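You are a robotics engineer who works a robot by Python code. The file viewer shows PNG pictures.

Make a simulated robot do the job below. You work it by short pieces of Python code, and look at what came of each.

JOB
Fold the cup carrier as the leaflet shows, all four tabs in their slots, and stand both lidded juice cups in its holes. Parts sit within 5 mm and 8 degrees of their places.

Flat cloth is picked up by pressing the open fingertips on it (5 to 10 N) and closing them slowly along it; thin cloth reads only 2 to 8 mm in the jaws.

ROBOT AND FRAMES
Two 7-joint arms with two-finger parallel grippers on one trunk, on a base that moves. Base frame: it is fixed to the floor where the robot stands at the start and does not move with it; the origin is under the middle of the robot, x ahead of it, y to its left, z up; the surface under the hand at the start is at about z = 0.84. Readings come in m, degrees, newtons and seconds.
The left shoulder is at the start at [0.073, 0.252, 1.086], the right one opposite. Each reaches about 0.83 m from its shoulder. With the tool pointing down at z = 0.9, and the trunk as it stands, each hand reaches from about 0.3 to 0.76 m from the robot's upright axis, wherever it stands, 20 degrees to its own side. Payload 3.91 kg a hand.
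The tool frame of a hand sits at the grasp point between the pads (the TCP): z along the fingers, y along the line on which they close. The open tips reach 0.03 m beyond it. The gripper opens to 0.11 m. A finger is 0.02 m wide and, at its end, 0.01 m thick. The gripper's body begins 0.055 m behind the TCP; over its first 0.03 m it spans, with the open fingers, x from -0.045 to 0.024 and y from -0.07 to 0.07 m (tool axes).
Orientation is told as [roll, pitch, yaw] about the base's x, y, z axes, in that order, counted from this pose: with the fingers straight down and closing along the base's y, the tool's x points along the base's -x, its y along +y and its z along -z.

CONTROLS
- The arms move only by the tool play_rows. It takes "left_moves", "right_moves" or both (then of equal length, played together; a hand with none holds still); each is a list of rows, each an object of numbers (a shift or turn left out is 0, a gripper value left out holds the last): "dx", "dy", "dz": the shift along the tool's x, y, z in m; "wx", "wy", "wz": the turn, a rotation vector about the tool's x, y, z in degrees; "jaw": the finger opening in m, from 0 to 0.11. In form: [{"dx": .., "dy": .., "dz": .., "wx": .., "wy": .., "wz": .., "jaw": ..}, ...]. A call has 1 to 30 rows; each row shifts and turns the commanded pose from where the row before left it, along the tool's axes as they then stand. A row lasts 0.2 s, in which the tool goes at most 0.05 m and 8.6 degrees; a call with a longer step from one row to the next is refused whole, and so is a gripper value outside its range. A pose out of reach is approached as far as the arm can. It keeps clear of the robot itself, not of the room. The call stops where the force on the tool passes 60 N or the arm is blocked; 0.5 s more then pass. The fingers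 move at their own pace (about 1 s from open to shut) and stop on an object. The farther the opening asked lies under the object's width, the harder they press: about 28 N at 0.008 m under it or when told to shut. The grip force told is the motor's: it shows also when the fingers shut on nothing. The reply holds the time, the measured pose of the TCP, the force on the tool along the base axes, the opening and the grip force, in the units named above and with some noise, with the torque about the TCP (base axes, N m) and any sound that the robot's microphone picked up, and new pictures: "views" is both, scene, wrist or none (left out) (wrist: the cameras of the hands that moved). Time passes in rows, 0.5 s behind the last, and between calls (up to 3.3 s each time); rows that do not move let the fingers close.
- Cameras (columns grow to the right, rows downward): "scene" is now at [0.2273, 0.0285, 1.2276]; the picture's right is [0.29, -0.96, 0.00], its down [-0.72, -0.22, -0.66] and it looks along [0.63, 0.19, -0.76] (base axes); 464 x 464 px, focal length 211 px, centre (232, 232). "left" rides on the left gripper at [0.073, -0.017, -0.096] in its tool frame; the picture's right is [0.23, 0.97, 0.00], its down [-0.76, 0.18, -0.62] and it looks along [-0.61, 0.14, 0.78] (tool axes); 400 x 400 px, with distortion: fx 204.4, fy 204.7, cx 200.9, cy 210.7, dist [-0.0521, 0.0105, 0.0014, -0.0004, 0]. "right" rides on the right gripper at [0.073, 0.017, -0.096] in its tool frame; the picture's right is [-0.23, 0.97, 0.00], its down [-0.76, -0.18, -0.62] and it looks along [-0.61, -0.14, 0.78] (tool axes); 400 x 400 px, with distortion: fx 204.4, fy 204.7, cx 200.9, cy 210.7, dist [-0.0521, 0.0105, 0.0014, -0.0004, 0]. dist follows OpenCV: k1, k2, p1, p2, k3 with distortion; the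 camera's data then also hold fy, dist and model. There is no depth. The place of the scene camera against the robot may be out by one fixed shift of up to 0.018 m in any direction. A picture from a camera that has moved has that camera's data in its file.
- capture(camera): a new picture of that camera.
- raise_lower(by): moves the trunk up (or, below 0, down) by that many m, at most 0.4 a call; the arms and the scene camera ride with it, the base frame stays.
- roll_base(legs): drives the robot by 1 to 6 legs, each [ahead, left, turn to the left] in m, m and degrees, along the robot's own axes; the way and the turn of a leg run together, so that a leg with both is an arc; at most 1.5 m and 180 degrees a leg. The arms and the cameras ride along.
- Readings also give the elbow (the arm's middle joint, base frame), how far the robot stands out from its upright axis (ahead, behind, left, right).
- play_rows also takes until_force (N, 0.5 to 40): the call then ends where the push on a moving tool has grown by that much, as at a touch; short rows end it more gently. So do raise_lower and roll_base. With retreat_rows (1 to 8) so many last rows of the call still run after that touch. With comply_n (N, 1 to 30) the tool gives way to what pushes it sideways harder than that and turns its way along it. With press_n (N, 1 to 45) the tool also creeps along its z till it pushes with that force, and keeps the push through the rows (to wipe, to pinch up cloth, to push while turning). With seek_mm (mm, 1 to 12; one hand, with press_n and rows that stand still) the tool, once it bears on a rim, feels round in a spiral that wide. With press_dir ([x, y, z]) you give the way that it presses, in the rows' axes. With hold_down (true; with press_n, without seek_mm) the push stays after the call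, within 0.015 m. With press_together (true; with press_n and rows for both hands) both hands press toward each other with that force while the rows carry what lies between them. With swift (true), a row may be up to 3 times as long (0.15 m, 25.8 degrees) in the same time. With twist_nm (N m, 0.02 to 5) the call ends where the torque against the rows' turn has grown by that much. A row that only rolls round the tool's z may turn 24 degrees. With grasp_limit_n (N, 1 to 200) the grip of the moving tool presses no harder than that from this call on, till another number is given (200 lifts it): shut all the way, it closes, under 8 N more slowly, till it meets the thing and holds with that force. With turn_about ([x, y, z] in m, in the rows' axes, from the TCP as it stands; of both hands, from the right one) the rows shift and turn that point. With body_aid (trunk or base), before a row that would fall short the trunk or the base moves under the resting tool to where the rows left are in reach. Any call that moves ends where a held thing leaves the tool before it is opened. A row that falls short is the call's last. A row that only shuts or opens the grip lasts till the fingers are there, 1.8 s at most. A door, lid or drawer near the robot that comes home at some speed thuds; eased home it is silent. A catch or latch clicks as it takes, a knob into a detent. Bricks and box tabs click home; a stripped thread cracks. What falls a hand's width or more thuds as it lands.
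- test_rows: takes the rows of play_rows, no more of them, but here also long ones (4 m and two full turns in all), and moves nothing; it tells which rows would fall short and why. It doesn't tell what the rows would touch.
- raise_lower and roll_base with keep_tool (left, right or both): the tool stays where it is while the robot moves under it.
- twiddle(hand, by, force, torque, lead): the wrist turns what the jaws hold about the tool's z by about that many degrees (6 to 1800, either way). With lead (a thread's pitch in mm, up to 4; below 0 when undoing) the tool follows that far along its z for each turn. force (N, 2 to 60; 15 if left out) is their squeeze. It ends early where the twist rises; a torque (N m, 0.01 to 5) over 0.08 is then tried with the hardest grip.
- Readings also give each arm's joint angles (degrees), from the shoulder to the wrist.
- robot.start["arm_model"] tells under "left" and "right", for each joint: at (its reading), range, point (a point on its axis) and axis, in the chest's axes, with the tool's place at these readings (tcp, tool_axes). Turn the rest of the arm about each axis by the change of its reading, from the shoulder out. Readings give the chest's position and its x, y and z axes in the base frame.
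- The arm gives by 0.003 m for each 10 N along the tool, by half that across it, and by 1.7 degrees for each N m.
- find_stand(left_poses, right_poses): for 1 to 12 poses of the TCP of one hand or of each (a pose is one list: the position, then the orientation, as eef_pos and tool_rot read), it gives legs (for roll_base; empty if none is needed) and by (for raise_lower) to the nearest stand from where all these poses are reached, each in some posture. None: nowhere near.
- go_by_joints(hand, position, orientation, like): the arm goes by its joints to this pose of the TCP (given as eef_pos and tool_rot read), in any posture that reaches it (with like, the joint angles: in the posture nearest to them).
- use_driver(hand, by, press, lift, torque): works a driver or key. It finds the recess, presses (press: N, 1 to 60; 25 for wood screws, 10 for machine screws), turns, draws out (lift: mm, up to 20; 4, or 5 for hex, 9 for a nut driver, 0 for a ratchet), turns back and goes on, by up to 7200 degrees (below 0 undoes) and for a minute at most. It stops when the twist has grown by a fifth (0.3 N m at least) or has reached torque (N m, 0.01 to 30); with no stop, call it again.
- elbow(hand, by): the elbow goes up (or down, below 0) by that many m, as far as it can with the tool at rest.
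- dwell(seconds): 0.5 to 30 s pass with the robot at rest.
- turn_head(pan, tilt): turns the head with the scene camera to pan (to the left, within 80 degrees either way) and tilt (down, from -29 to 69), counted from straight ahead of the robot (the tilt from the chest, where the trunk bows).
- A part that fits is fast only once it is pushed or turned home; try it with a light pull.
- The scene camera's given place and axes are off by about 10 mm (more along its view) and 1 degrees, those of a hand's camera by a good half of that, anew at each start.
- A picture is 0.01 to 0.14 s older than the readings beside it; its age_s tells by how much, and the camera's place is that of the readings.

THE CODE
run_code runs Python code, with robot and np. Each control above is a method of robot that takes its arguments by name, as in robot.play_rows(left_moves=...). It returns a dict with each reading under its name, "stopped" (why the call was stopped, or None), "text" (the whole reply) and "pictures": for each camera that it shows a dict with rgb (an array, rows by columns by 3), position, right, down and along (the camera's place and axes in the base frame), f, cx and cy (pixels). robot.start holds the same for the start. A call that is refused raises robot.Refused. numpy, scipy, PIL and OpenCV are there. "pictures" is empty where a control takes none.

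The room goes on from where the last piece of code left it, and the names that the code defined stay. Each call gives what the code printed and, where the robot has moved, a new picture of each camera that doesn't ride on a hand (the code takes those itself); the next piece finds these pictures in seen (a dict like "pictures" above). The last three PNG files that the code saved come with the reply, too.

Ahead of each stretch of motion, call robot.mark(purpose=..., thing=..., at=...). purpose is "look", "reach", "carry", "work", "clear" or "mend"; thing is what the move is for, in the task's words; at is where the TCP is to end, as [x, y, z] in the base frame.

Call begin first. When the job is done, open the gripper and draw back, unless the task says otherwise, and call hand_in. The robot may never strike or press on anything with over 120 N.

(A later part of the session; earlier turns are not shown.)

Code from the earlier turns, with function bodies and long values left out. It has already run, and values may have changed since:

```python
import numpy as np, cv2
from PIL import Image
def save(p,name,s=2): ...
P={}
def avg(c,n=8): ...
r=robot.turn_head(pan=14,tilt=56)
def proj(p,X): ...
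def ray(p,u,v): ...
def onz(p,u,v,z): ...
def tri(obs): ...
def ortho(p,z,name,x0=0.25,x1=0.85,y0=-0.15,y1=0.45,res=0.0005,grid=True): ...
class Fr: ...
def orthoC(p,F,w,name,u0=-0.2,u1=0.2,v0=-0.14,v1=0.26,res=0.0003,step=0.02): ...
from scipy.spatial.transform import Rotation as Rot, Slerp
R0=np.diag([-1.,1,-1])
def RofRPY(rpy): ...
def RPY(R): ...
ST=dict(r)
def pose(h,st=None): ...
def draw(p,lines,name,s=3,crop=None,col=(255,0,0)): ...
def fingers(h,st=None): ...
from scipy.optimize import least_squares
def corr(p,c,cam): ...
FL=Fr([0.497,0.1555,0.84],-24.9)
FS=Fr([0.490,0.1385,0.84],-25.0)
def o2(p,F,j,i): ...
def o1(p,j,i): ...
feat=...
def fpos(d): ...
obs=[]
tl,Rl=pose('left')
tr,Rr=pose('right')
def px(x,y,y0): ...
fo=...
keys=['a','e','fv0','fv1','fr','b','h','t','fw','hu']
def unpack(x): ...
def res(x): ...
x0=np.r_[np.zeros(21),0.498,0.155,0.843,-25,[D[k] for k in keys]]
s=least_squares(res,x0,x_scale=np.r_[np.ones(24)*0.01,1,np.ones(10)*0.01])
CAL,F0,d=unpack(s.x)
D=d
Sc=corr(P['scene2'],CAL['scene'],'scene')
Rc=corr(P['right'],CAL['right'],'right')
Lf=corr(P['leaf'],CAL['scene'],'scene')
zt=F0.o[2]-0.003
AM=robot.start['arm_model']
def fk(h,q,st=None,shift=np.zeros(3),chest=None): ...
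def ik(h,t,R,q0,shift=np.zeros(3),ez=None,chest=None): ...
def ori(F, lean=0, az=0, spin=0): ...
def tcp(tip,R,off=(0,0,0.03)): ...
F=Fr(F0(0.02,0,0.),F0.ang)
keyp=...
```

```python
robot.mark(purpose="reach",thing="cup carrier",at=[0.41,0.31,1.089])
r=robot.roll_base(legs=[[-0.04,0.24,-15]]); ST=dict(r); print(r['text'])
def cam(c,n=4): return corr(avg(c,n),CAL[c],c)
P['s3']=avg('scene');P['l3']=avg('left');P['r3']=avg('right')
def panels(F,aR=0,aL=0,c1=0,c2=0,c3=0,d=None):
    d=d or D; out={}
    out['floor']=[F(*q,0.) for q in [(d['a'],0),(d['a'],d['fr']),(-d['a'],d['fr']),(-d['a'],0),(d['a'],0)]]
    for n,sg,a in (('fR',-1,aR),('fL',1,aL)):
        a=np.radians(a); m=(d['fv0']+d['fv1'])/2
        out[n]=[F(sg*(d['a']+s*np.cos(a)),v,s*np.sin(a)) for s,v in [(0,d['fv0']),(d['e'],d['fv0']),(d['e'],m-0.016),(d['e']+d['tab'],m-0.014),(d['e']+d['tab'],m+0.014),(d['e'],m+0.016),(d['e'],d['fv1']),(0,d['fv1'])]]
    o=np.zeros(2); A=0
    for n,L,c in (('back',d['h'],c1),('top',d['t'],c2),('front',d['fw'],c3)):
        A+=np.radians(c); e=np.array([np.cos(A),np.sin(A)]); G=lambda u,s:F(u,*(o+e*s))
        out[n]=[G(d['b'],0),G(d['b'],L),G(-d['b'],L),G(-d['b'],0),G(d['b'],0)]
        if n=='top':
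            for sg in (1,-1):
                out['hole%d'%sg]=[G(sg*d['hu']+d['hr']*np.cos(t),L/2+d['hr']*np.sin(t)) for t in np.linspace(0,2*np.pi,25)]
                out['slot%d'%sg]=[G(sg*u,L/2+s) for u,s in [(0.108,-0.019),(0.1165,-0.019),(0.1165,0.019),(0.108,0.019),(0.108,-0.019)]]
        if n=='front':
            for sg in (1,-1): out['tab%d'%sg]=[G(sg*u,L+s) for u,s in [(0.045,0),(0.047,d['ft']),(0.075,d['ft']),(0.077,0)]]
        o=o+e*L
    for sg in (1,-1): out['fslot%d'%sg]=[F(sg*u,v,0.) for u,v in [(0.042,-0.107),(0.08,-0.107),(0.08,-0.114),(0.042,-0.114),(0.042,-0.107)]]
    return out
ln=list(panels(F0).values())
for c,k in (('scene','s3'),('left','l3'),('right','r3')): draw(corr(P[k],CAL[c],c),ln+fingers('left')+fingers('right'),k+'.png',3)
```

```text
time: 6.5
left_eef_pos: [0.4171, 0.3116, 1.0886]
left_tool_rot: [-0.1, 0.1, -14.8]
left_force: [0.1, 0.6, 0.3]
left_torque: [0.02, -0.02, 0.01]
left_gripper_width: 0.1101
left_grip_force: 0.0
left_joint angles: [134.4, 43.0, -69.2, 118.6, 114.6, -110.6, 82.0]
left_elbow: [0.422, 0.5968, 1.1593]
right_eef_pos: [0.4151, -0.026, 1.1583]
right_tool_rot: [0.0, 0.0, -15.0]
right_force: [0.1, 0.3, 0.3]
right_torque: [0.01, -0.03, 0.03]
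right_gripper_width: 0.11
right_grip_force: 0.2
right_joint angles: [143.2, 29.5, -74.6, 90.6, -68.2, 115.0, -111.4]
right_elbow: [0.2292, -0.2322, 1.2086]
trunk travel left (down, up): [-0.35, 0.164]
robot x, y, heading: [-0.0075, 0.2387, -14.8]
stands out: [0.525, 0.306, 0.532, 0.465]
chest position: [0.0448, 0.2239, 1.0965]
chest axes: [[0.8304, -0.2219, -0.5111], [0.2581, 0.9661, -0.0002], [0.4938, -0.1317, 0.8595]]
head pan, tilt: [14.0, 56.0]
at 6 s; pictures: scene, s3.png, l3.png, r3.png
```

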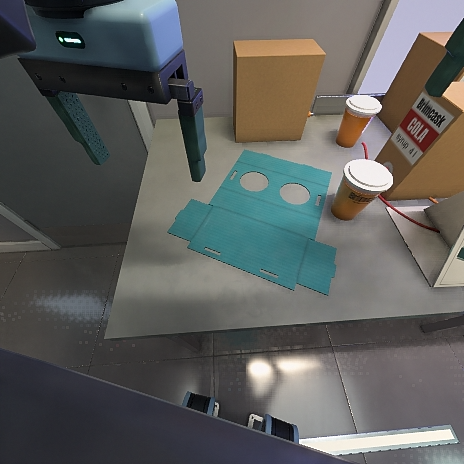

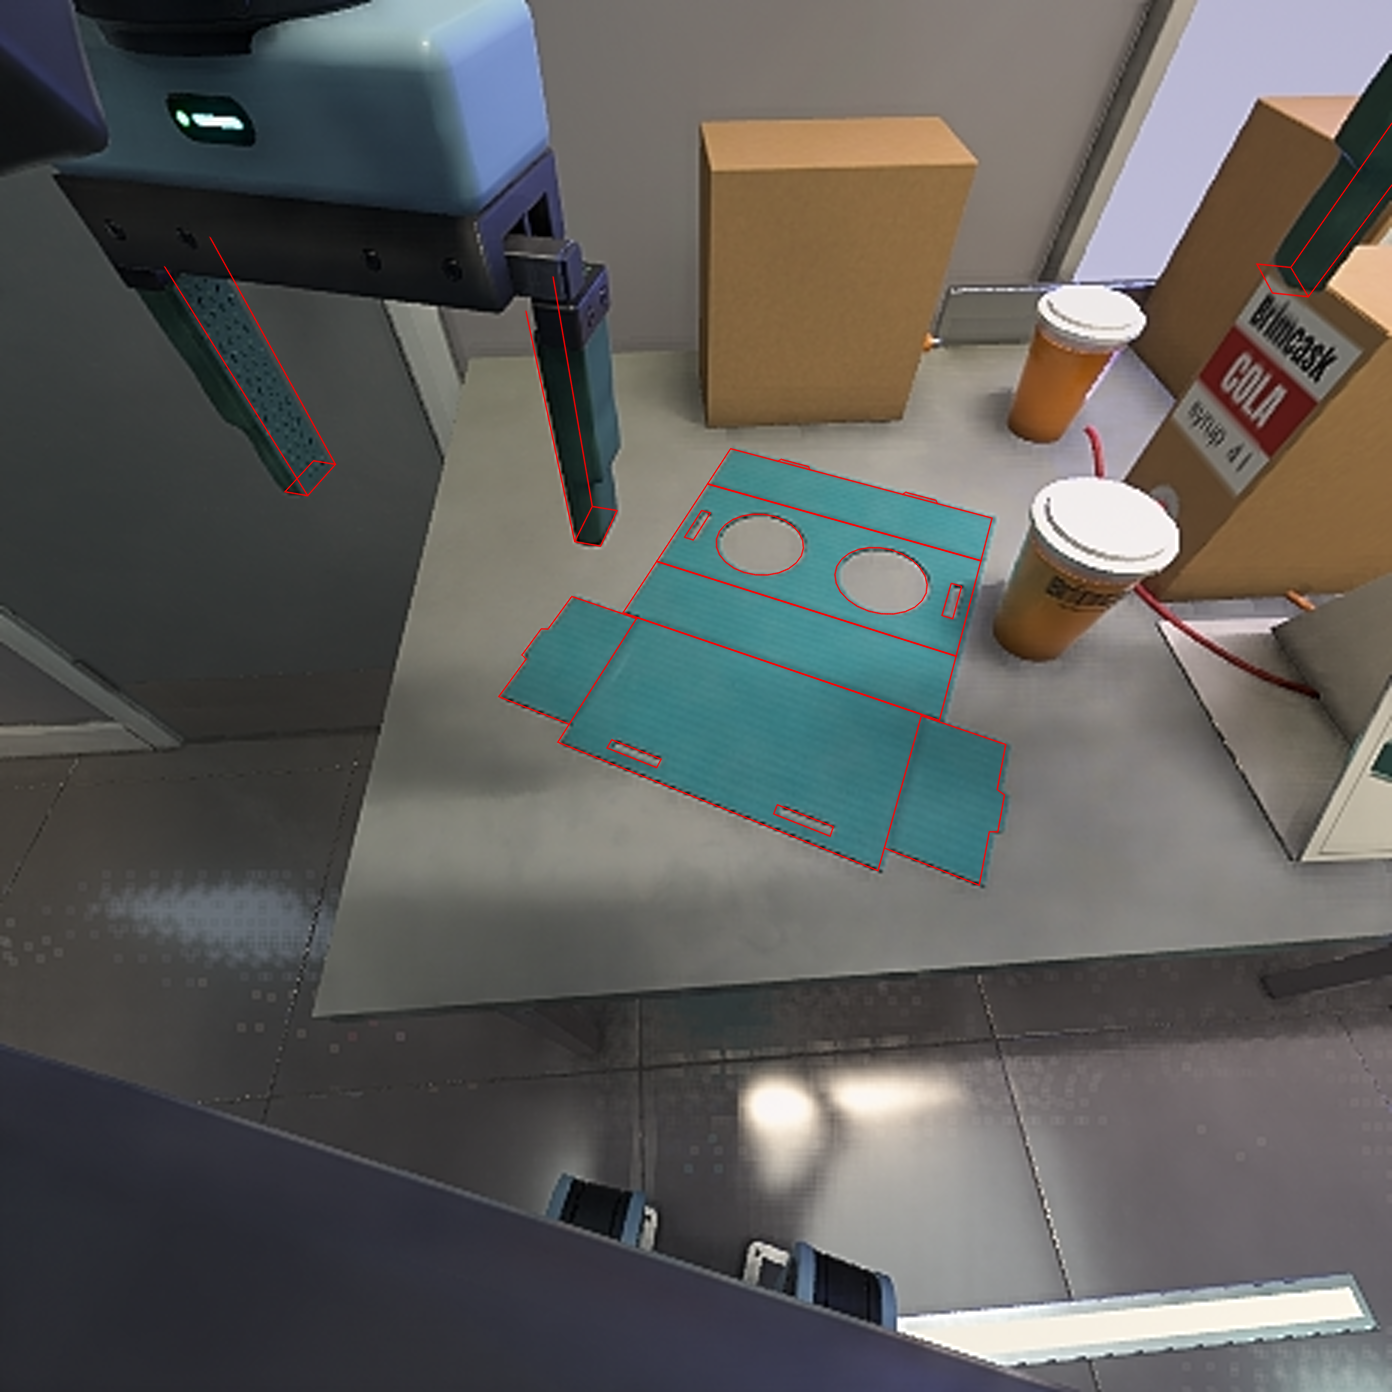

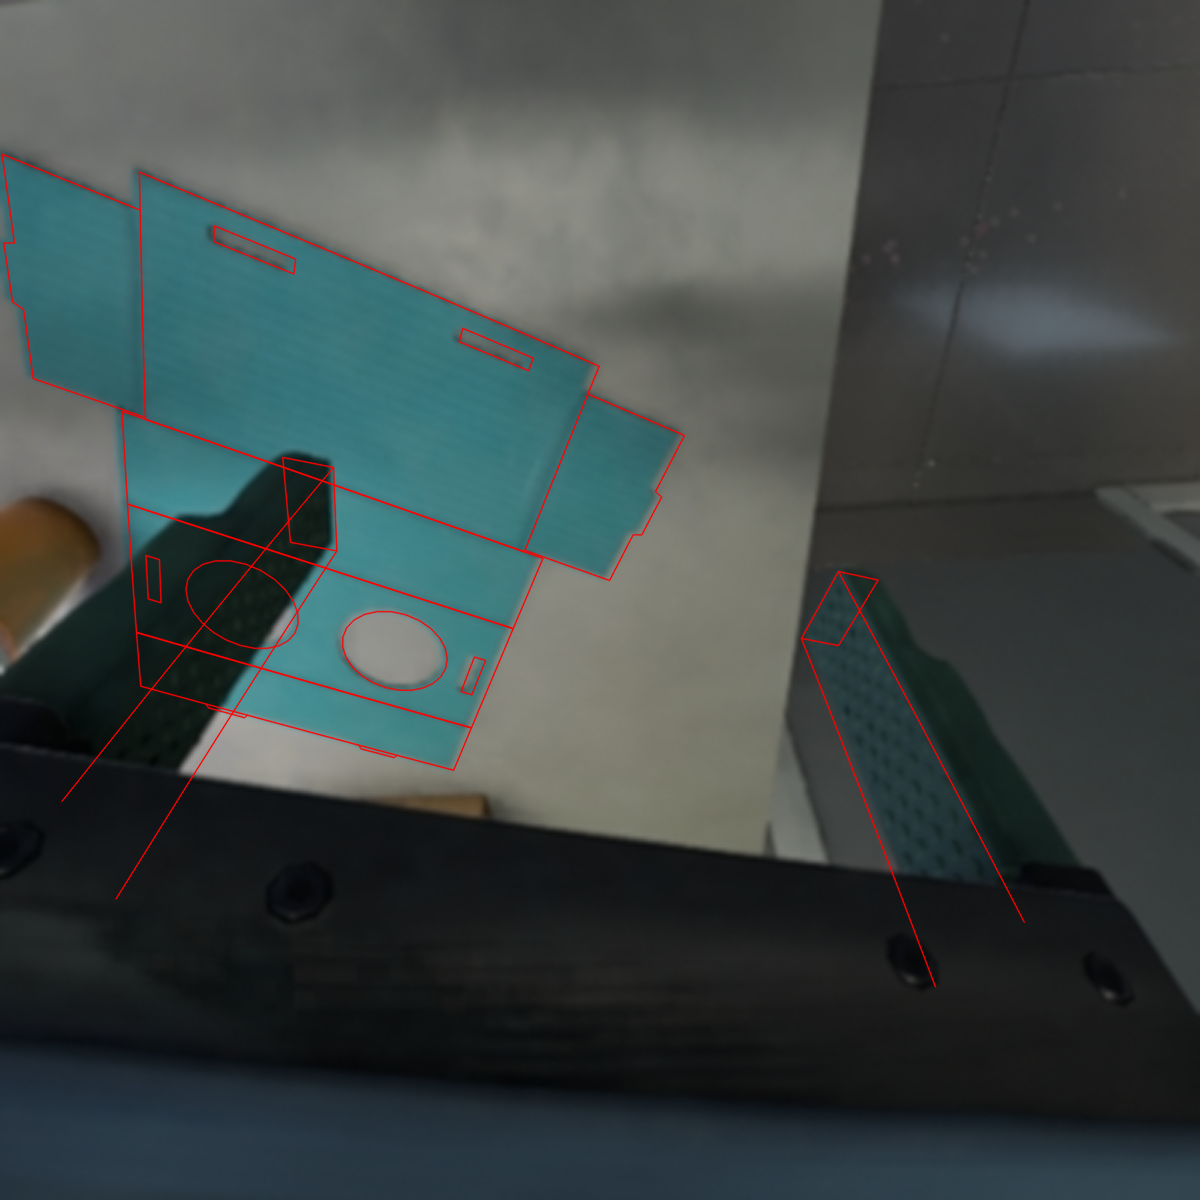

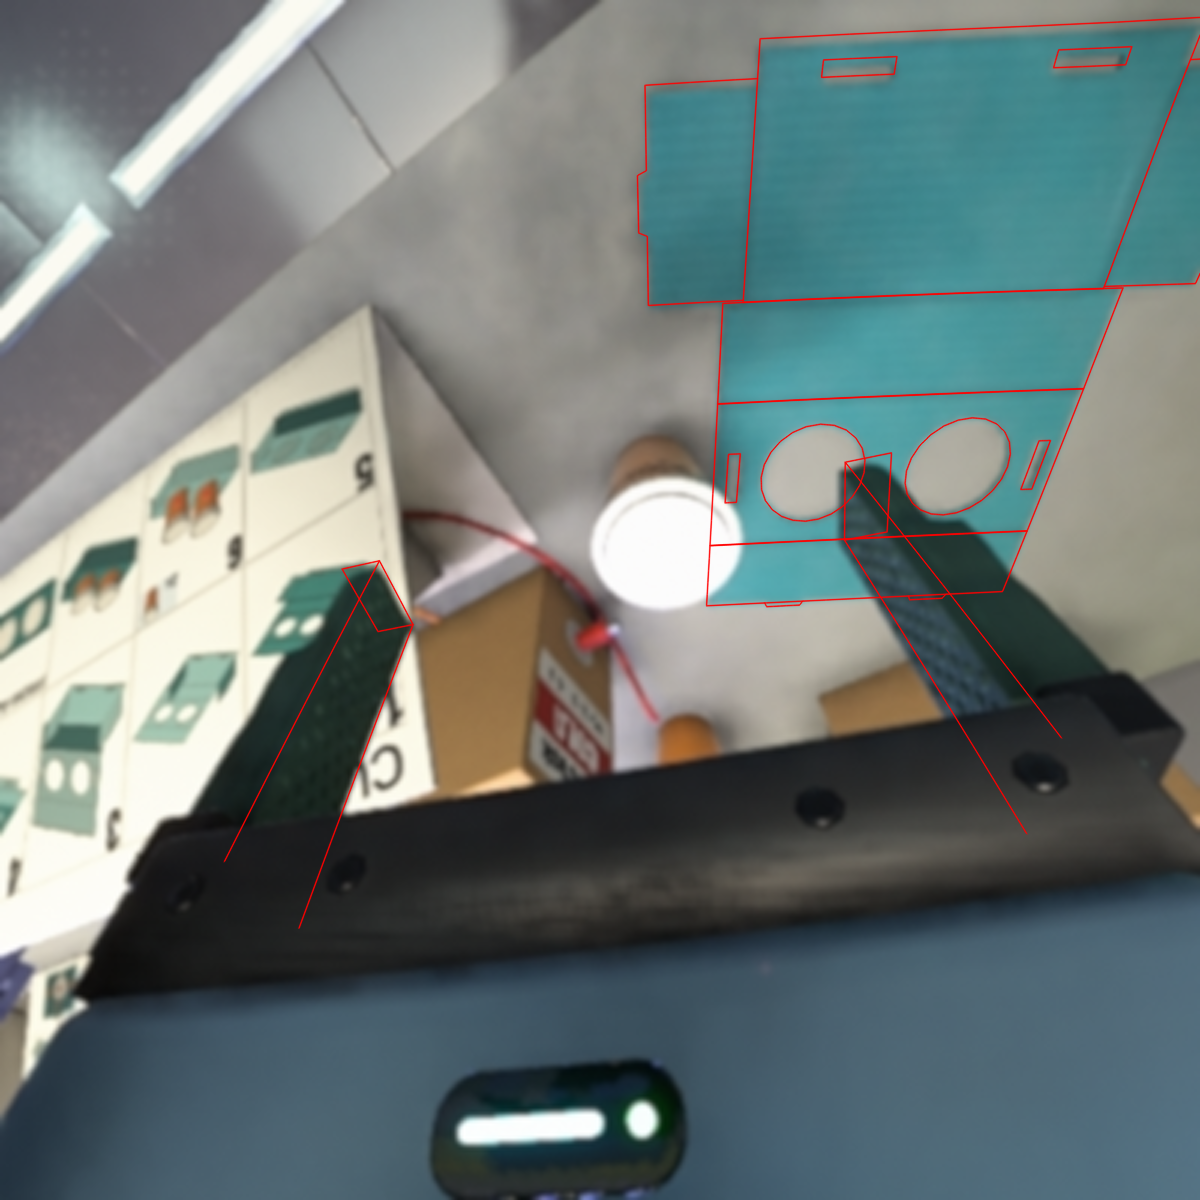

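```python
def crop(p,box,s,name):
    im=cv2.resize(np.clip(p['rgb'],0,255).astype('uint8'),None,fx=s,fy=s,interpolation=cv2.INTER_CUBIC)[box[1]*s:box[3]*s,box[0]*s:box[2]*s]
    if name: Image.fromarray(im).save(name)
    return im
def circ(c,z,r): return [np.array([c[0]+r*np.cos(t),c[1]+r*np.sin(t),z]) for t in np.linspace(0,2*np.pi,37)]
ZT=0.834
def cupl(c,z0=ZT): return [circ(c,z0,0.028),circ(c,z0+0.108,0.044),circ(c,z0+0.118,0.037)]
S3=corr(P['s3'],CAL['scene'],'scene');R3=corr(P['r3'],CAL['right'],'right')
print(tri([(S3,1112/3,515/3),(Sc,952/3,565/3),(R3,666/3,548/3)]))
print(tri([(S3,1092/3,310/3),(Sc,1076/3,352/3)]))
c1_=(0.523,-0.045);c2_=(0.795,-0.139)
a=draw(S3,cupl(c1_)+cupl(c2_),None,7,(320,85,400,230)); b=draw(Sc,cupl(c1_)+cupl(c2_),None,7,(280,100,385,245)); c=draw(R3,cupl(c1_),None,7,(185,110,260,255))
Image.fromarray(np.concatenate([a,b,c],1)).save('a.png')
```

```text
(array([ 0.5184, -0.0414,  0.9587]), [array([-0.4,  0.1]), array([ 0.7, -0.4]), array([ 0.1, -0.5])])
(array([ 0.787 , -0.1327,  0.9525]), [array([ 0.1, -0.5]), array([-0.2,  0.6])])
at 6 s; pictures: a.png
```

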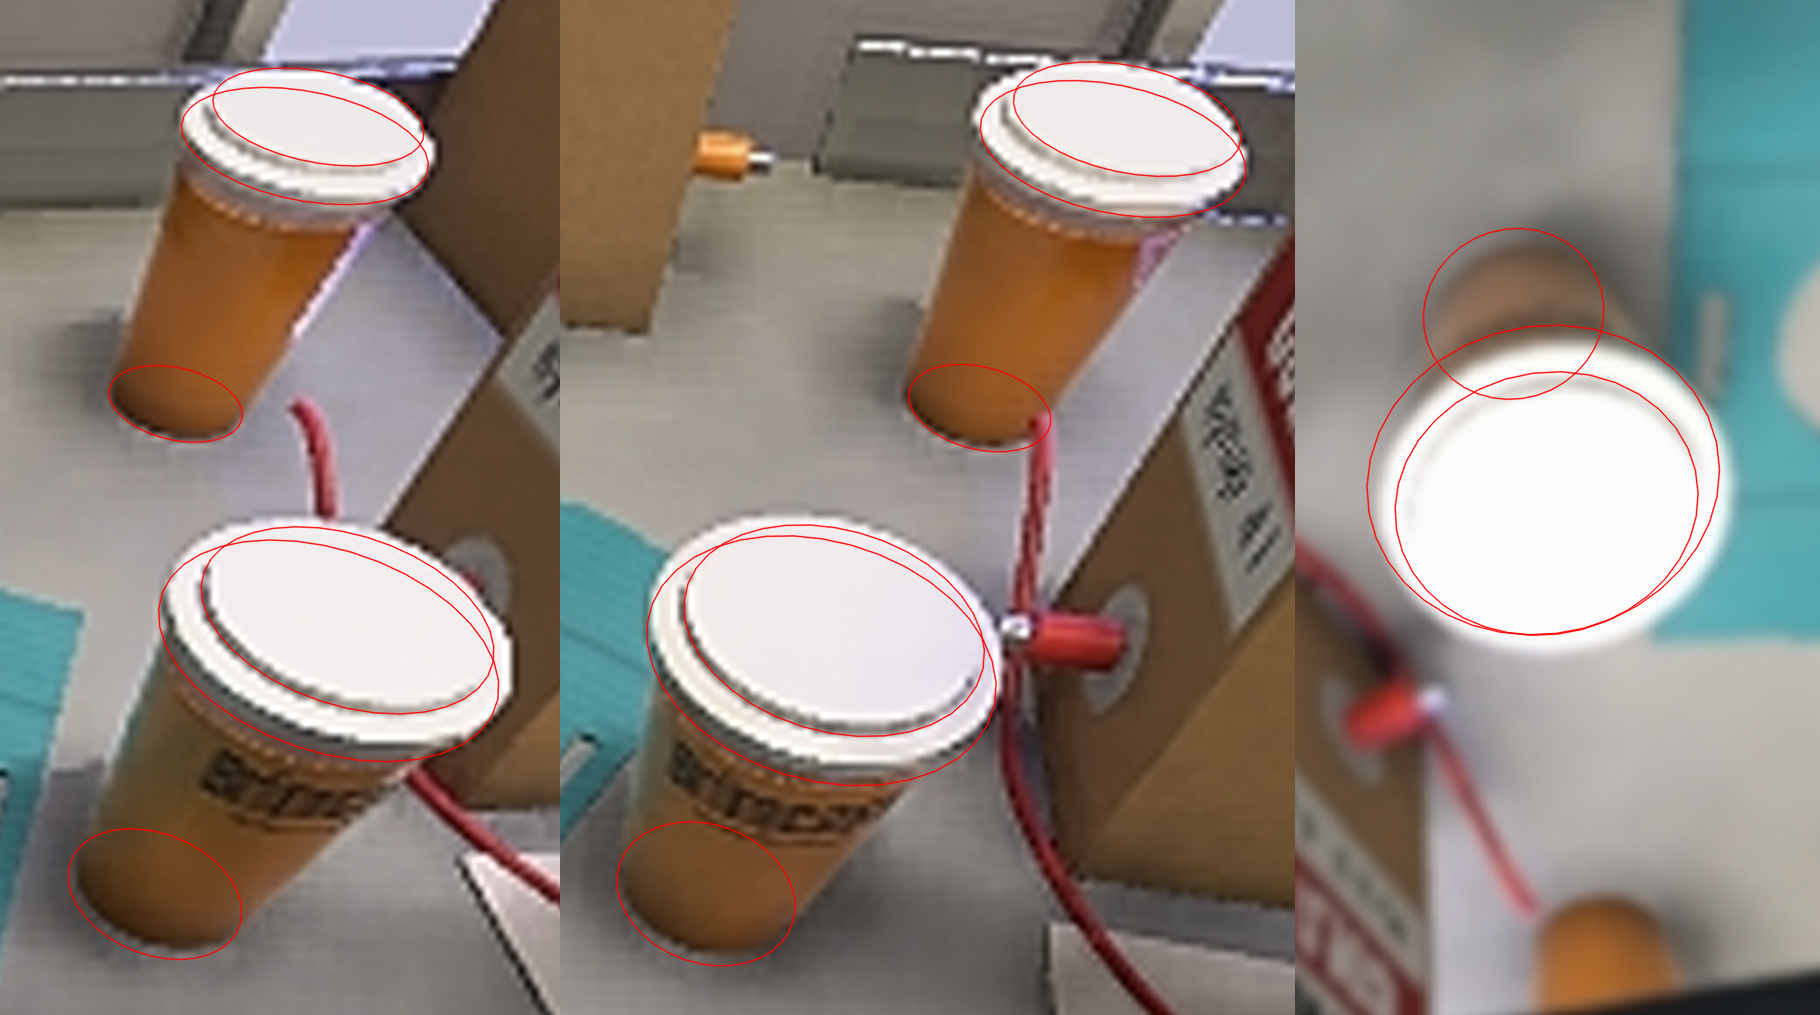

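```python
from scipy.interpolate import PchipInterpolator, CubicSpline
CMD={h:pose(h) for h in ('left','right')}
LOG=[]
def mkrows(start,poses,jaws=None):
    t,R=start; rows=[]
    for i,(t2,R2) in enumerate(poses):
        d=R.T@(t2-t); w=np.degrees(Rot.from_matrix(R.T@R2).as_rotvec())
        row=dict(zip(('dx','dy','dz','wx','wy','wz'),map(float,np.r_[d,w])))
        if jaws is not None and jaws[i] is not None: row['jaw']=float(jaws[i])
        rows.append(row); t,R=t2,R2
    return rows
def curve(keys,n=None,vmax=0.04,wmax=7.0,ease=True):
    # smooth path through key poses, sampled at n rows
    T=np.array([k[0] for k in keys]); Rs=Rot.from_matrix([k[1] for k in keys])
    seg=[max(np.linalg.norm(T[i+1]-T[i])/vmax,np.degrees((Rs[i].inv()*Rs[i+1]).magnitude())/wmax,1e-3) for i in range(len(keys)-1)]
    s=np.r_[0,np.cumsum(seg)]; sl=Slerp(s,Rs); sp=PchipInterpolator(s,T) if len(keys)>2 else (lambda x:T[0]+np.outer(x/s[-1],T[1]-T[0]))
    if n is None: n=int(np.ceil(s[-1]))+(2 if ease else 0)
    wgt=np.ones(n)
    if ease and n>=4: wgt[0]=0.5; wgt[-1]=0.3; wgt[-2]=0.7
    x=np.minimum(np.cumsum(wgt)/wgt.sum()*s[-1],s[-1])
    return list(zip(sp(x),sl(x).as_matrix()))
def show(r,hs=('left','right')):
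    print('t',r['time'],'stopped:',r['stopped'])
    for h in hs:
        t,R=pose(h,r); print(' ',h,'tip uvw',np.round(F.inv(t+R@[0,0,0.03])*1000,1),'tcp',t,r[h+'_tool_rot'],'F',r[h+'_force'],'T',r[h+'_torque'],'jaw',r[h+'_gripper_width'],r[h+'_grip_force'],'elb',np.round(r[h+'_elbow'],2),'cmd-err',np.round((t-CMD[h][0])*1000,1))
    known=('time','left_','right_','trunk travel','robot x','stands out','chest','head pan')
    for l in r['text'].split('\n'):
        if not l.startswith(known): print('  >>',l)
def play(left=None,right=None,lj=None,rj=None,test=False,**kw):
    global ST
    a={}; n=max(len(left or []),len(right or []))
    for h,ps,j in (('left',left,lj),('right',right,rj)):
        if ps is None: continue
        ps=list(ps)+[ps[-1]]*(n-len(ps))
        if j is not None and np.isscalar(j): j=[j]+[None]*(n-1)
        if j is not None: j=list(j)+[None]*(n-len(j))
        a[h+'_moves']=mkrows(CMD[h],ps,j)
    if test:
        r=robot.test_rows(**a); print(r['text']); return r
    r=robot.play_rows(**a,**kw); ST=dict(r); LOG.append(ST)
    for h,ps in (('left',left),('right',right)):
        if ps is not None: CMD[h]=ps[-1]
    show(r)
    for h,ps in (('left',left),('right',right)):
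        if ps is not None and (r['stopped'] or 'press_n' in kw or 'comply_n' in kw): CMD[h]=pose(h)
    return r
def TP(tip,R,off=(0,0,0.03)): return (tcp(tip,R,off),R)
F=Fr(F0.o,F0.ang)
RLh=ori(F,20,90); RRf=ori(F,4,-90)
kl=TP(F(0.02,-0.089,0.022),RLh,(0,0.01,0.03))
kr=TP(F(-0.163,-0.089,0.035),RRf,(0,-0.03,0.03))
pl=curve([CMD['left'],kl],10); pr=curve([CMD['right'],kr],10)
print(kl[0],kr[0])
play(pl,pr,0.0,0.06,test=True)
```

```text
[0.4276 0.2127 0.8905] [0.3623 0.071  0.9039]
every row is in reach
at 6 s; pictures: scene
```

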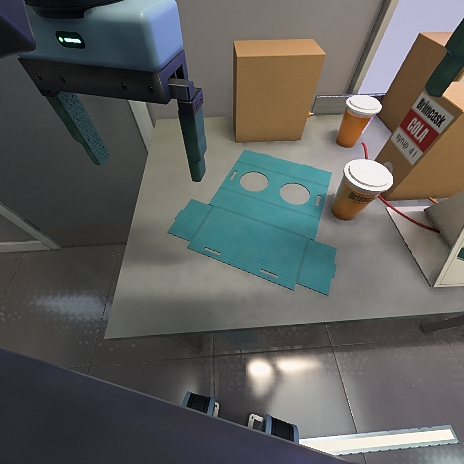

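```python
robot.mark(purpose="reach",thing="cup carrier: floor panel and right end flap",at=list(map(float,kl[0])))
r=play(pl,pr,0.0,0.06)
P['l4']=avg('left');P['r4']=avg('right');P['s4']=avg('scene')
ln=list(panels(F).values())
for c,k in (('scene','s4'),('left','l4'),('right','r4')): draw(corr(P[k],CAL[c],c),ln+fingers('left')+fingers('right'),k+'.png',3)
ST4=dict(ST)
```

```text
t 8.9 stopped: None
  left tip uvw [ 10.7 -89.8  25.2] tcp [0.427  0.213  0.8903] [-19.8, 0.1, -25.1] F [0.2, 0.2, -0.5] T [-0.01, -0.01, 0.0] jaw 0.0 21.8 elb [0.44 0.58 1.05] cmd-err [-0.6  0.3 -0.2]
  right tip uvw [-133.9  -90.1   37.6] tcp [0.3609 0.0708 0.9044] [3.9, -0.2, -24.7] F [0.6, -0.1, 1.0] T [-0.03, 0.01, 0.0] jaw 0.0594 0.1 elb [ 0.26 -0.23  1.11] cmd-err [-1.4 -0.2  0.5]
  >> left joints allow a turn about the tool's z of: [230.0, -100.0]
  >> right joints allow a turn about the tool's z of: [250.0, -90.0]
at 9 s; pictures: scene, s4.png, l4.png, r4.png
```

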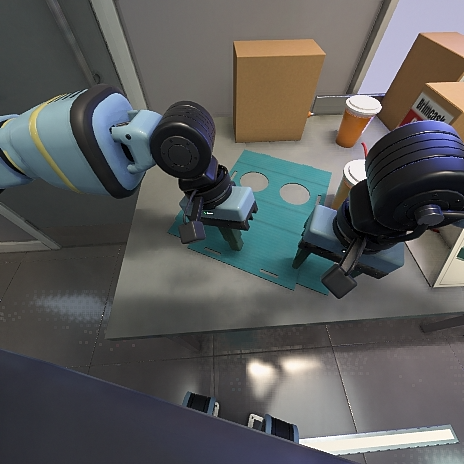

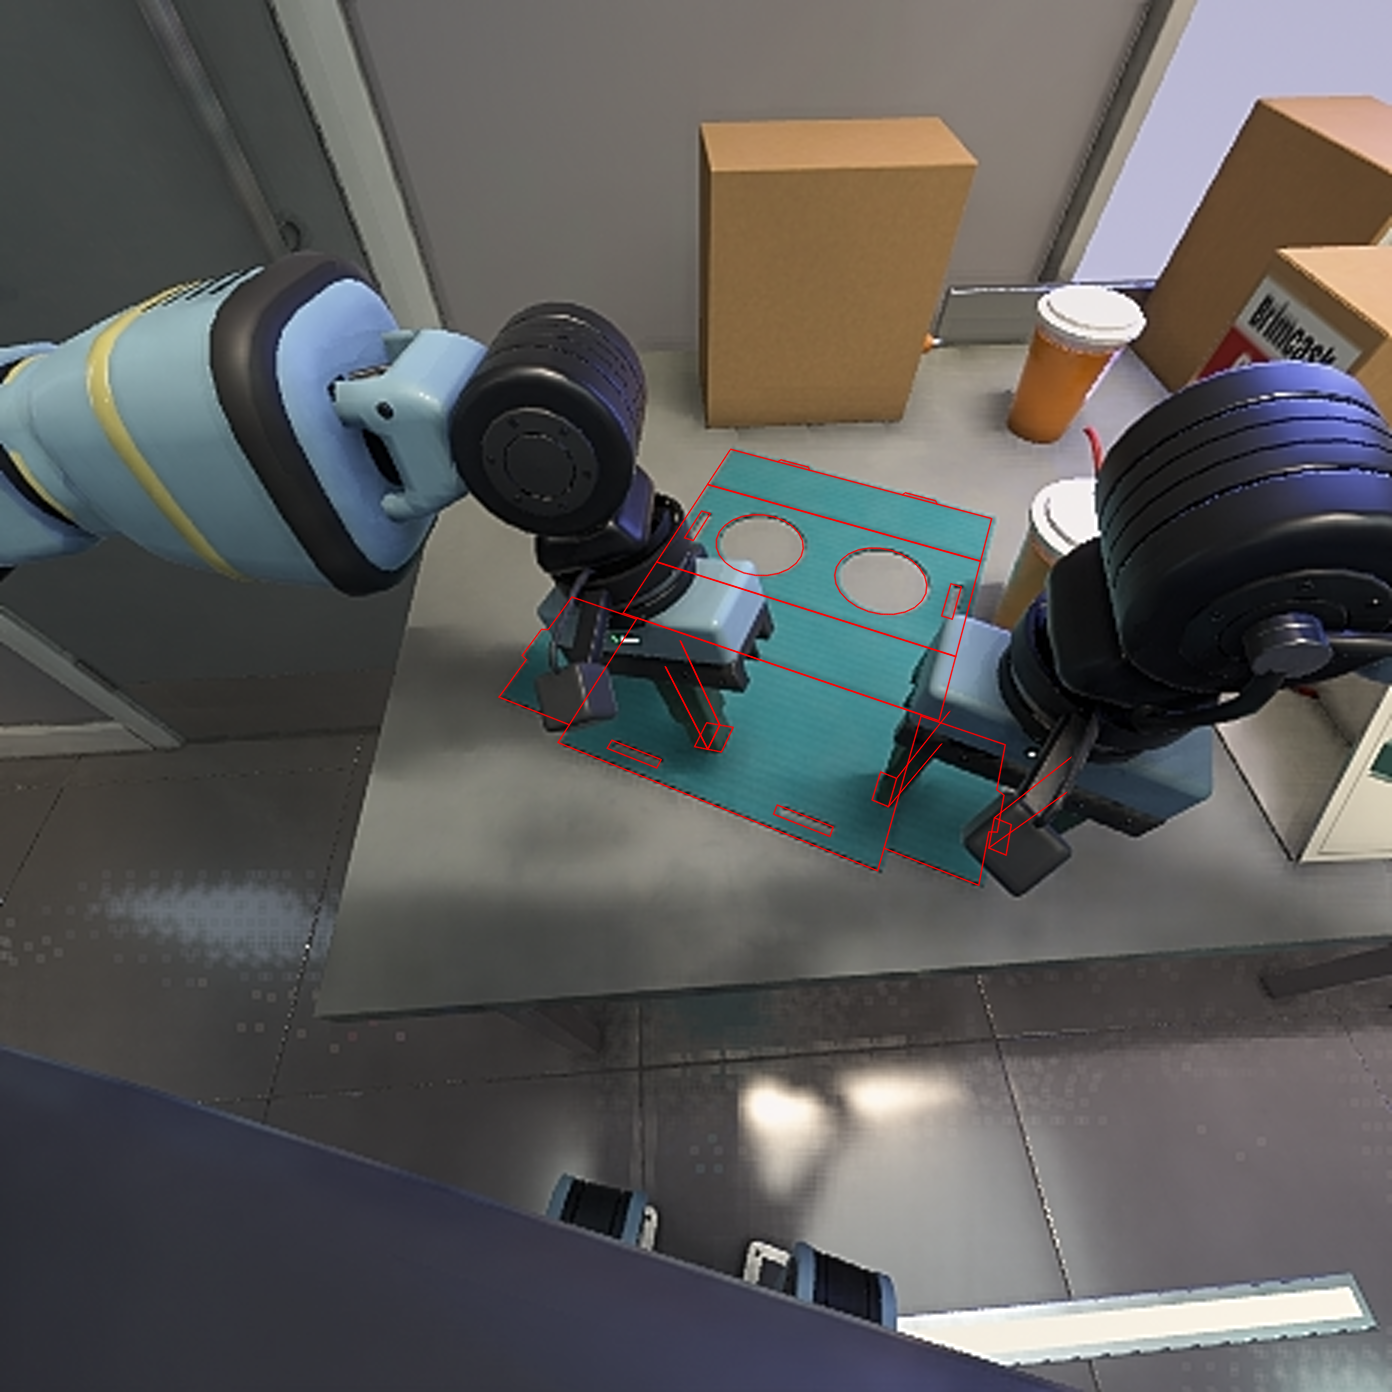

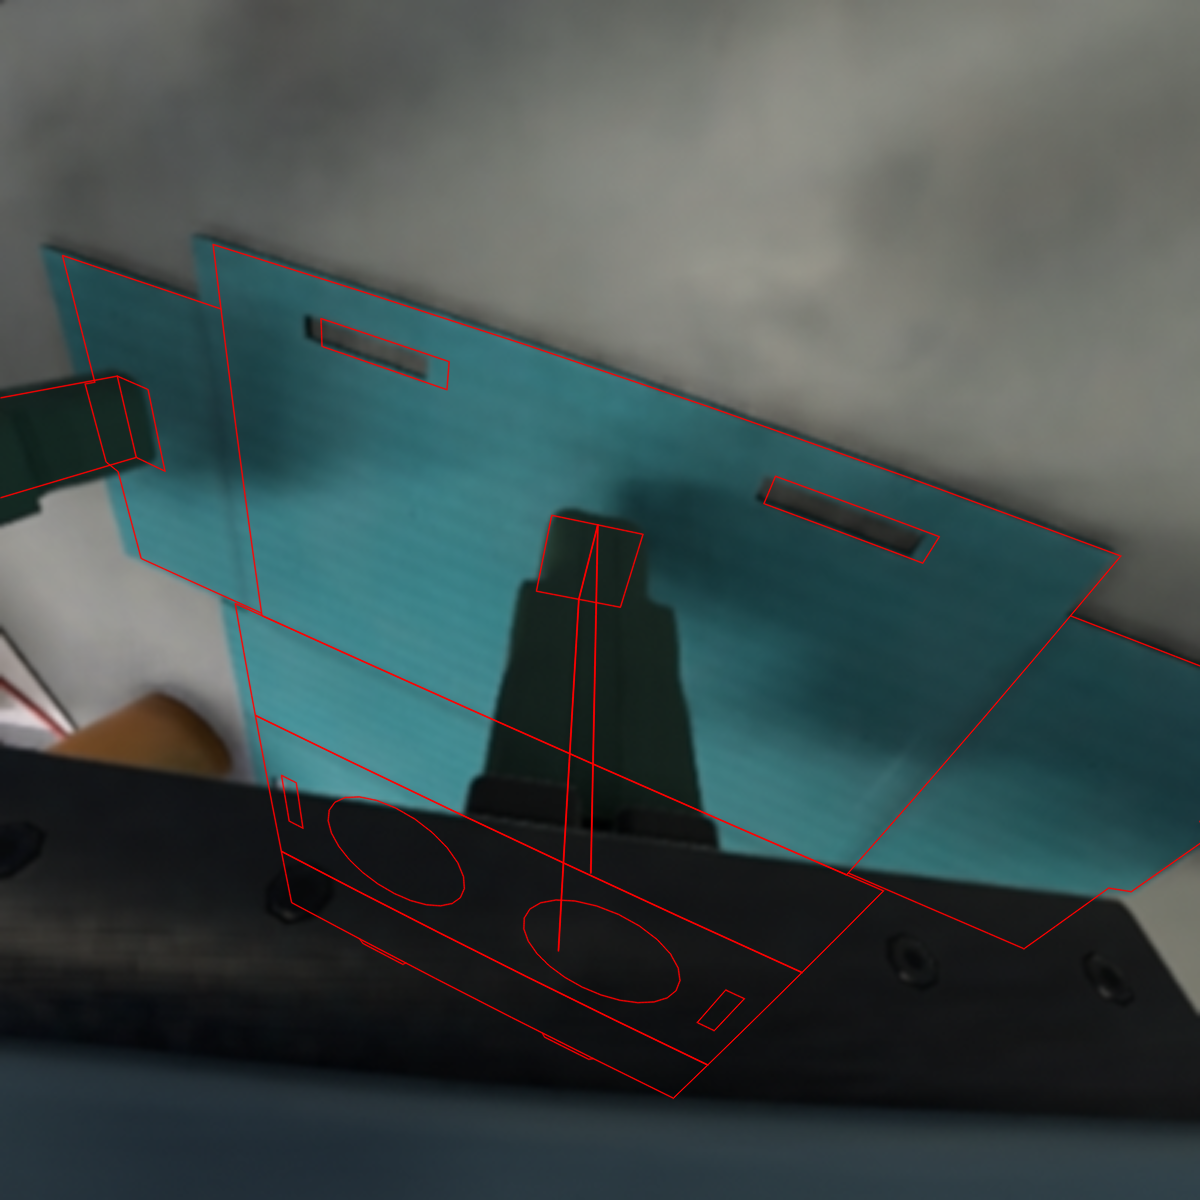

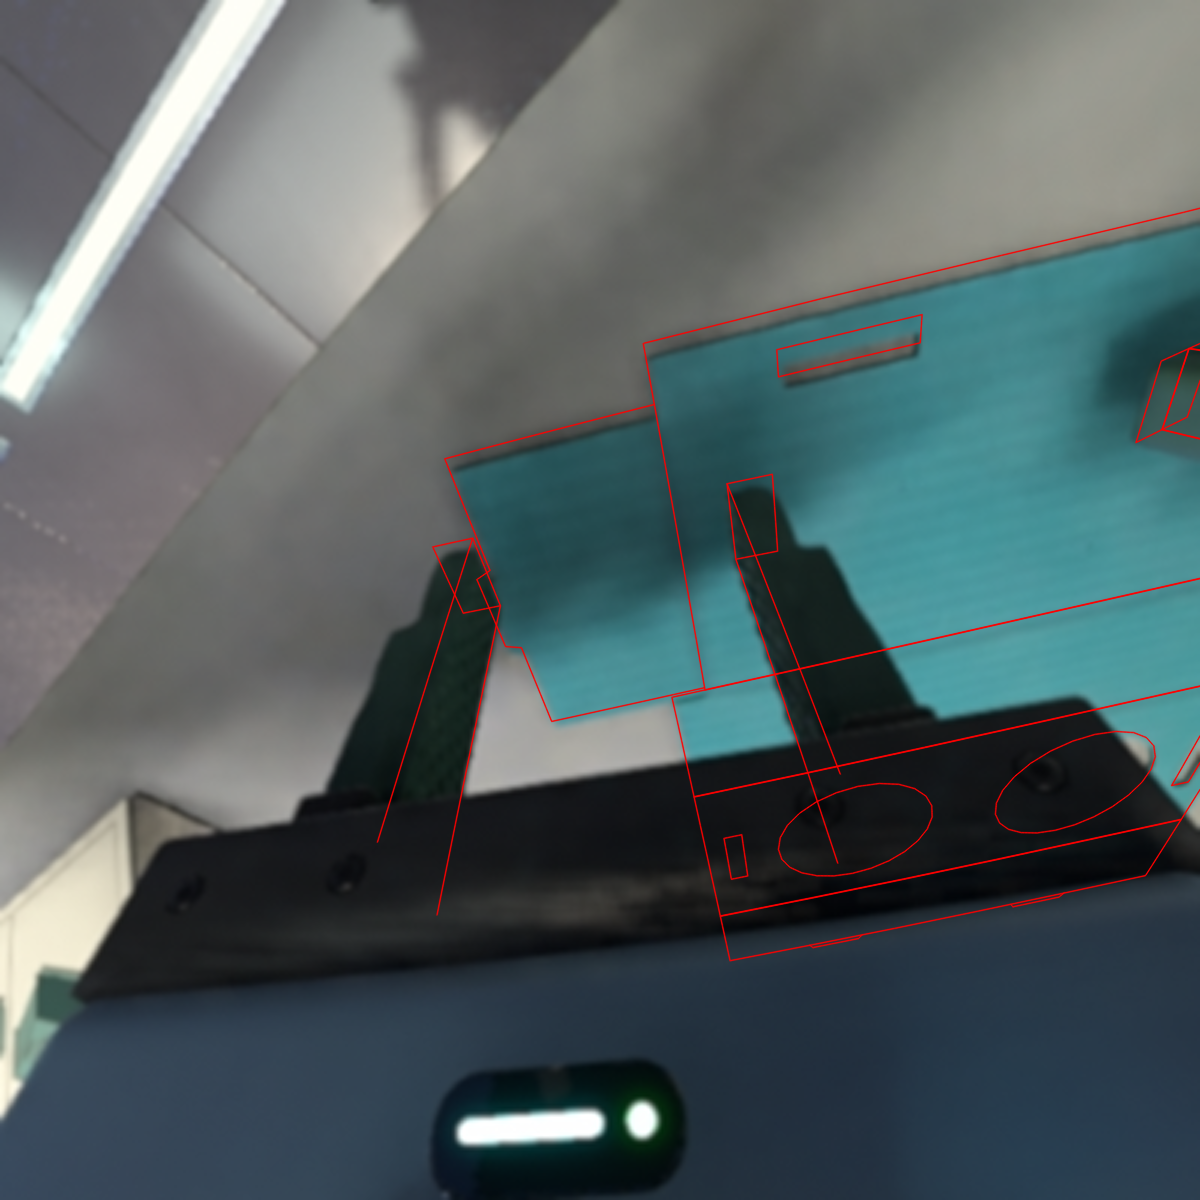

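```python
def lin(h,d,n,start=None):
    t,R=start or CMD[h]; return [(t+np.array(d)*(i+1)/n,R) for i in range(n)]
robot.mark(purpose="reach",thing="cup carrier floor panel",at=list(map(float,kl[0]-[0,0,0.02])))
r=play(lin('left',[0,0,-0.030],10),until_force=3)
t,R=pose('left'); print('edge z',(t+R@[0,0.01,0.03])[2])
```

```text
t 10.8 stopped: stopped in row 7 (left hand): the force on the tool changed by as much as was asked; the commanded pose now lies on the row's line, as far along as the tool got
  left tip uvw [ 11.1 -89.5   9.6] tcp [0.4274 0.2132 0.8747] [-19.8, 0.1, -25.0] F [-0.1, 0.4, -0.3] T [0.01, 0.0, -0.02] jaw 0.0 21.8 elb [0.43 0.58 1.04] cmd-err [-0.2  0.5 14.2]
  right tip uvw [-133.8  -90.5   38. ] tcp [0.3606 0.071  0.9048] [3.9, -0.2, -24.7] F [-0.3, 0.1, 1.1] T [0.01, 0.04, -0.01] jaw 0.0594 0.0 elb [ 0.26 -0.23  1.11] cmd-err [-1.7  0.   0.9]
  >> left joints allow a turn about the tool's z of: [230.0, -100.0]
  >> stopped in row 7 (left hand): the force on the tool changed by as much as was asked; the commanded pose now lies on the row's line, as far along as the tool got
edge z 0.8430862458794826
at 11 s; pictures: scene
```

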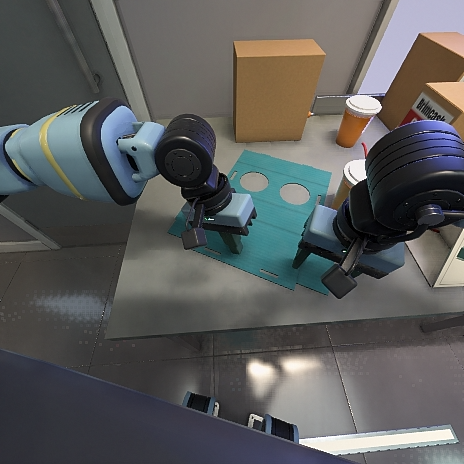

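```python
from scipy.ndimage import map_coordinates
P['l5']=avg('left'); P['r5']=avg('right')
def outline(d):
    a,e,b=d['a'],d['e'],d['b']; L=d['h']+d['t']+d['fw']; m=(d['fv0']+d['fv1'])/2; S=[]
    def seg(p,q,nrm,n): 
        for s in (np.arange(n)+0.5)/n: S.append((p[0]+(q[0]-p[0])*s,p[1]+(q[1]-p[1])*s,*nrm))
    seg((-0.105,d['fr']),(0.105,d['fr']),(0,-1),16); seg((-0.035,L),(0.035,L),(0,1),5)
    for g in (1,-1):
        seg((g*0.085,L),(g*0.12,L),(0,1),3); seg((g*0.052,L+d['ft']),(g*0.07,L+d['ft']),(0,1),2)
        seg((g*b,0.01),(g*b,0.225),(g,0),14)
        seg((g*(a+0.008),d['fv0']),(g*(a+0.052),d['fv0']),(0,-1),5); seg((g*(a+0.02),d['fv1']),(g*(a+0.052),d['fv1']),(0,1),4)
        seg((g*(a+e),-0.102),(g*(a+e),-0.076),(g,0),3); seg((g*(a+e),-0.033),(g*(a+e),-0.007),(g,0),3); seg((g*(a+e+d['tab']),-0.063),(g*(a+e+d['tab']),-0.045),(g,0),3)
        seg((g*a,-0.120),(g*a,-0.113),(g,0),2)
        for t in np.linspace(0,2*np.pi,16,endpoint=False): S.append((g*d['hu']+d['hr']*np.cos(t),d['h']+d['t']/2+d['hr']*np.sin(t),-np.cos(t),-np.sin(t)))
    return np.array(S)
def findedges(p,X,N,rad=6,strict=True):
    # X: 3D points on the outline, N: outward 3D normals; returns index, edge pixel, pixel normal
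    im=p['rgb'].astype(float); G=im[...,1]-im[...,0]; B=im.mean(2); H,W=G.shape; out=[]
    for i,(x,n) in enumerate(zip(X,N)):
        if (x-p['position'])@p['along']<0.05: continue
        uv=proj(p,x); tang=n[1]; dt=proj(p,x+tang*0.001)-uv; dn=proj(p,x+n[0]*0.001)-uv
        nn=np.array([dt[1],-dt[0]]); nn/=np.linalg.norm(nn)+1e-12
        if nn@dn<0: nn=-nn
        s=np.arange(-rad-2,rad+2.01,0.25); q=uv+np.outer(s,nn)-0.5
        if q.min()<1 or q[:,0].max()>W-2 or q[:,1].max()>H-2: continue
        g=map_coordinates(G,[q[:,1],q[:,0]],order=1); bb=map_coordinates(B,[q[:,1],q[:,0]],order=1)
        gi,go=g[:5].mean(),g[-5:].mean()
        if gi<28 or gi/bb[:5].mean()<0.4 or bb[:5].mean()<48 or abs(go)>10 or bb[-5:].mean()<60: continue
        k=np.where((g[:-1]>=(gi+go)/2)&(g[1:]<(gi+go)/2))[0]
        if len(k)!=1: continue
        k=k[0]; s0=s[k]+0.25*(g[k]-(gi+go)/2)/(g[k]-g[k+1]); out.append((i,uv+s0*nn,nn))
    return out
def flat3(F,d):
    S=outline(d); X=F(S[:,0],S[:,1],0*S[:,0]); n=np.outer(S[:,2],F.u)+np.outer(S[:,3],F.v)
    return X,np.stack([n,np.cross([0,0,1],n)],1)
views=[('scene','scene'),('scene','scene2'),('scene','s3'),('scene','s4'),('scene','leaf'),('left','left'),('left','l3'),('left','l4'),('left','l5'),('right','right'),('right','r3'),('right','r4')]
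keys=['a','e','fv0','fv1','fr','b','h','t','fw','hu','hr','tab','ft']
def corr(p,c,cam):
    q=dict(p); B=np.stack([p['right'],p['down'],p['along']],1)
    U,_,Vt=np.linalg.svd(B); B=U@Vt
    q['position']=p['position']+B@c[:3]
    if cam=='scene': q['position']=q['position']+Rot.from_euler('z',p.get('hd',ST['robot x, y, heading'][2]),degrees=True).apply(c[6:9])
    B=B@Rot.from_rotvec(c[3:6]).as_matrix(); q['right'],q['down'],q['along']=B.T; return q
for k in ('scene','scene2','leaf'): P[k]['hd']=0.0
for k in ('s3','s4'): P[k]['hd']=-14.8
x=np.r_[CAL['left'],CAL['right'],CAL['scene'],F0.o[:2],0.8425,F0.ang,[D[k] for k in keys]]; D0=dict(D)
for it in range(3):
    C,Fx,d=unpack(x); X,N=flat3(Fx,d)
    E=[(c,k,findedges(corr(P[k],C[c],c),X,N,8 if it==0 and c!='scene' else 4)) for c,k in views]
    def res2(x,split=False):
        C,Fx,d=unpack(x); X,N=flat3(Fx,d); o=[]
        for c,k,e in E:
            if not e: o.append(np.zeros(0)); continue
            uv=proj(corr(P[k],C[c],c),X[[a[0] for a in e]]); o.append(((uv-np.array([a[1] for a in e]))*np.array([a[2] for a in e])).sum(1)/0.7)
        if split: return o
        for c,p,Xf,uv in fo: o.append((proj(corr(p,C[c],c),Xf)-uv)/1.0)
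        for c in ('left','right'): o+=[C[c][:3]/0.004,C[c][3:]/0.008]
        o+=[C['scene'][:3]/0.007,C['scene'][3:6]/0.012,C['scene'][6:]/0.008,[(x[23]-0.8425)/0.0003],[(d['fv1']+0.0015)/0.0003,(d['t']-d['h']-0.0483)/0.0005,(d['fw']-d['h']+0.004)/0.0005]]
        return np.concatenate(o)
    s=least_squares(res2,x,x_scale=np.r_[np.ones(24)*0.01,1,np.ones(len(keys))*0.01],loss='soft_l1'); x=s.x
for (c,k,e),o in zip(E,res2(x,True)): print(k,len(e),'rms px %.2f'%(np.sqrt(np.mean(o**2))*0.7) if len(o) else '')
CAL,F0,D=unpack(x); D={k:float(v) for k,v in D.items()}; F=Fr(F0.o,F0.ang)
print(CAL,F0.o,F0.ang,{k:round(v*1000,1) for k,v in D.items()})
print([np.round(proj(corr(p,CAL[c],c),Xf)-uv,1) for c,p,Xf,uv in fo])
ln=list(panels(F).values())
for c,k in (('left','l5'),('right','r5')): draw(corr(P[k],CAL[c],c),ln+fingers('left')+fingers('right'),k+'.png',3)
```

```text
scene 106 rms px 0.18
scene2 107 rms px 0.37
s3 119 rms px 0.26
s4 75 rms px 0.29
leaf 37 rms px 0.18
left 108 rms px 0.43
l3 92 rms px 0.29
l4 43 rms px 0.65
l5 37 rms px 0.38
right 52 rms px 0.30
r3 90 rms px 0.24
r4 30 rms px 0.19
{'left': array([ 0.0024, -0.0012,  0.0099,  0.0032, -0.0034, -0.0021]), 'right': array([-0.0021,  0.0001, -0.0048,  0.0094,  0.0072,  0.0076]), 'scene': array([-0.0077,  0.0003,  0.0039, -0.0053,  0.0013,  0.0062,  0.0062,  0.0117,  0.0062])} [0.496  0.1563 0.8433] -24.83932155110009 {'a': 111.7, 'e': 57.3, 'tab': 4.8, 'fv0': -105.1, 'fv1': -1.5, 'fr': -120.6, 'b': 123.9, 'h': 61.0, 't': 109.3, 'fw': 57.1, 'ft': 2.9, 'hu': 52.6, 'hr': 36.4}
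[array([-0.4, -3.9]), array([ 0.3, -1.8]), array([ 0.1, -3. ]), array([-0.8, -1.7]), array([3.5, 2.1]), array([2.5, 1.3]), array([-2. ,  2.3]), array([-1.7,  1.4]), array([-0.4, -0.8]), array([ 0.1, -1.2]), array([-0.6, -0.9]), array([ 4.7, -2.4])]
at 11 s; pictures: l5.png, r5.png
```

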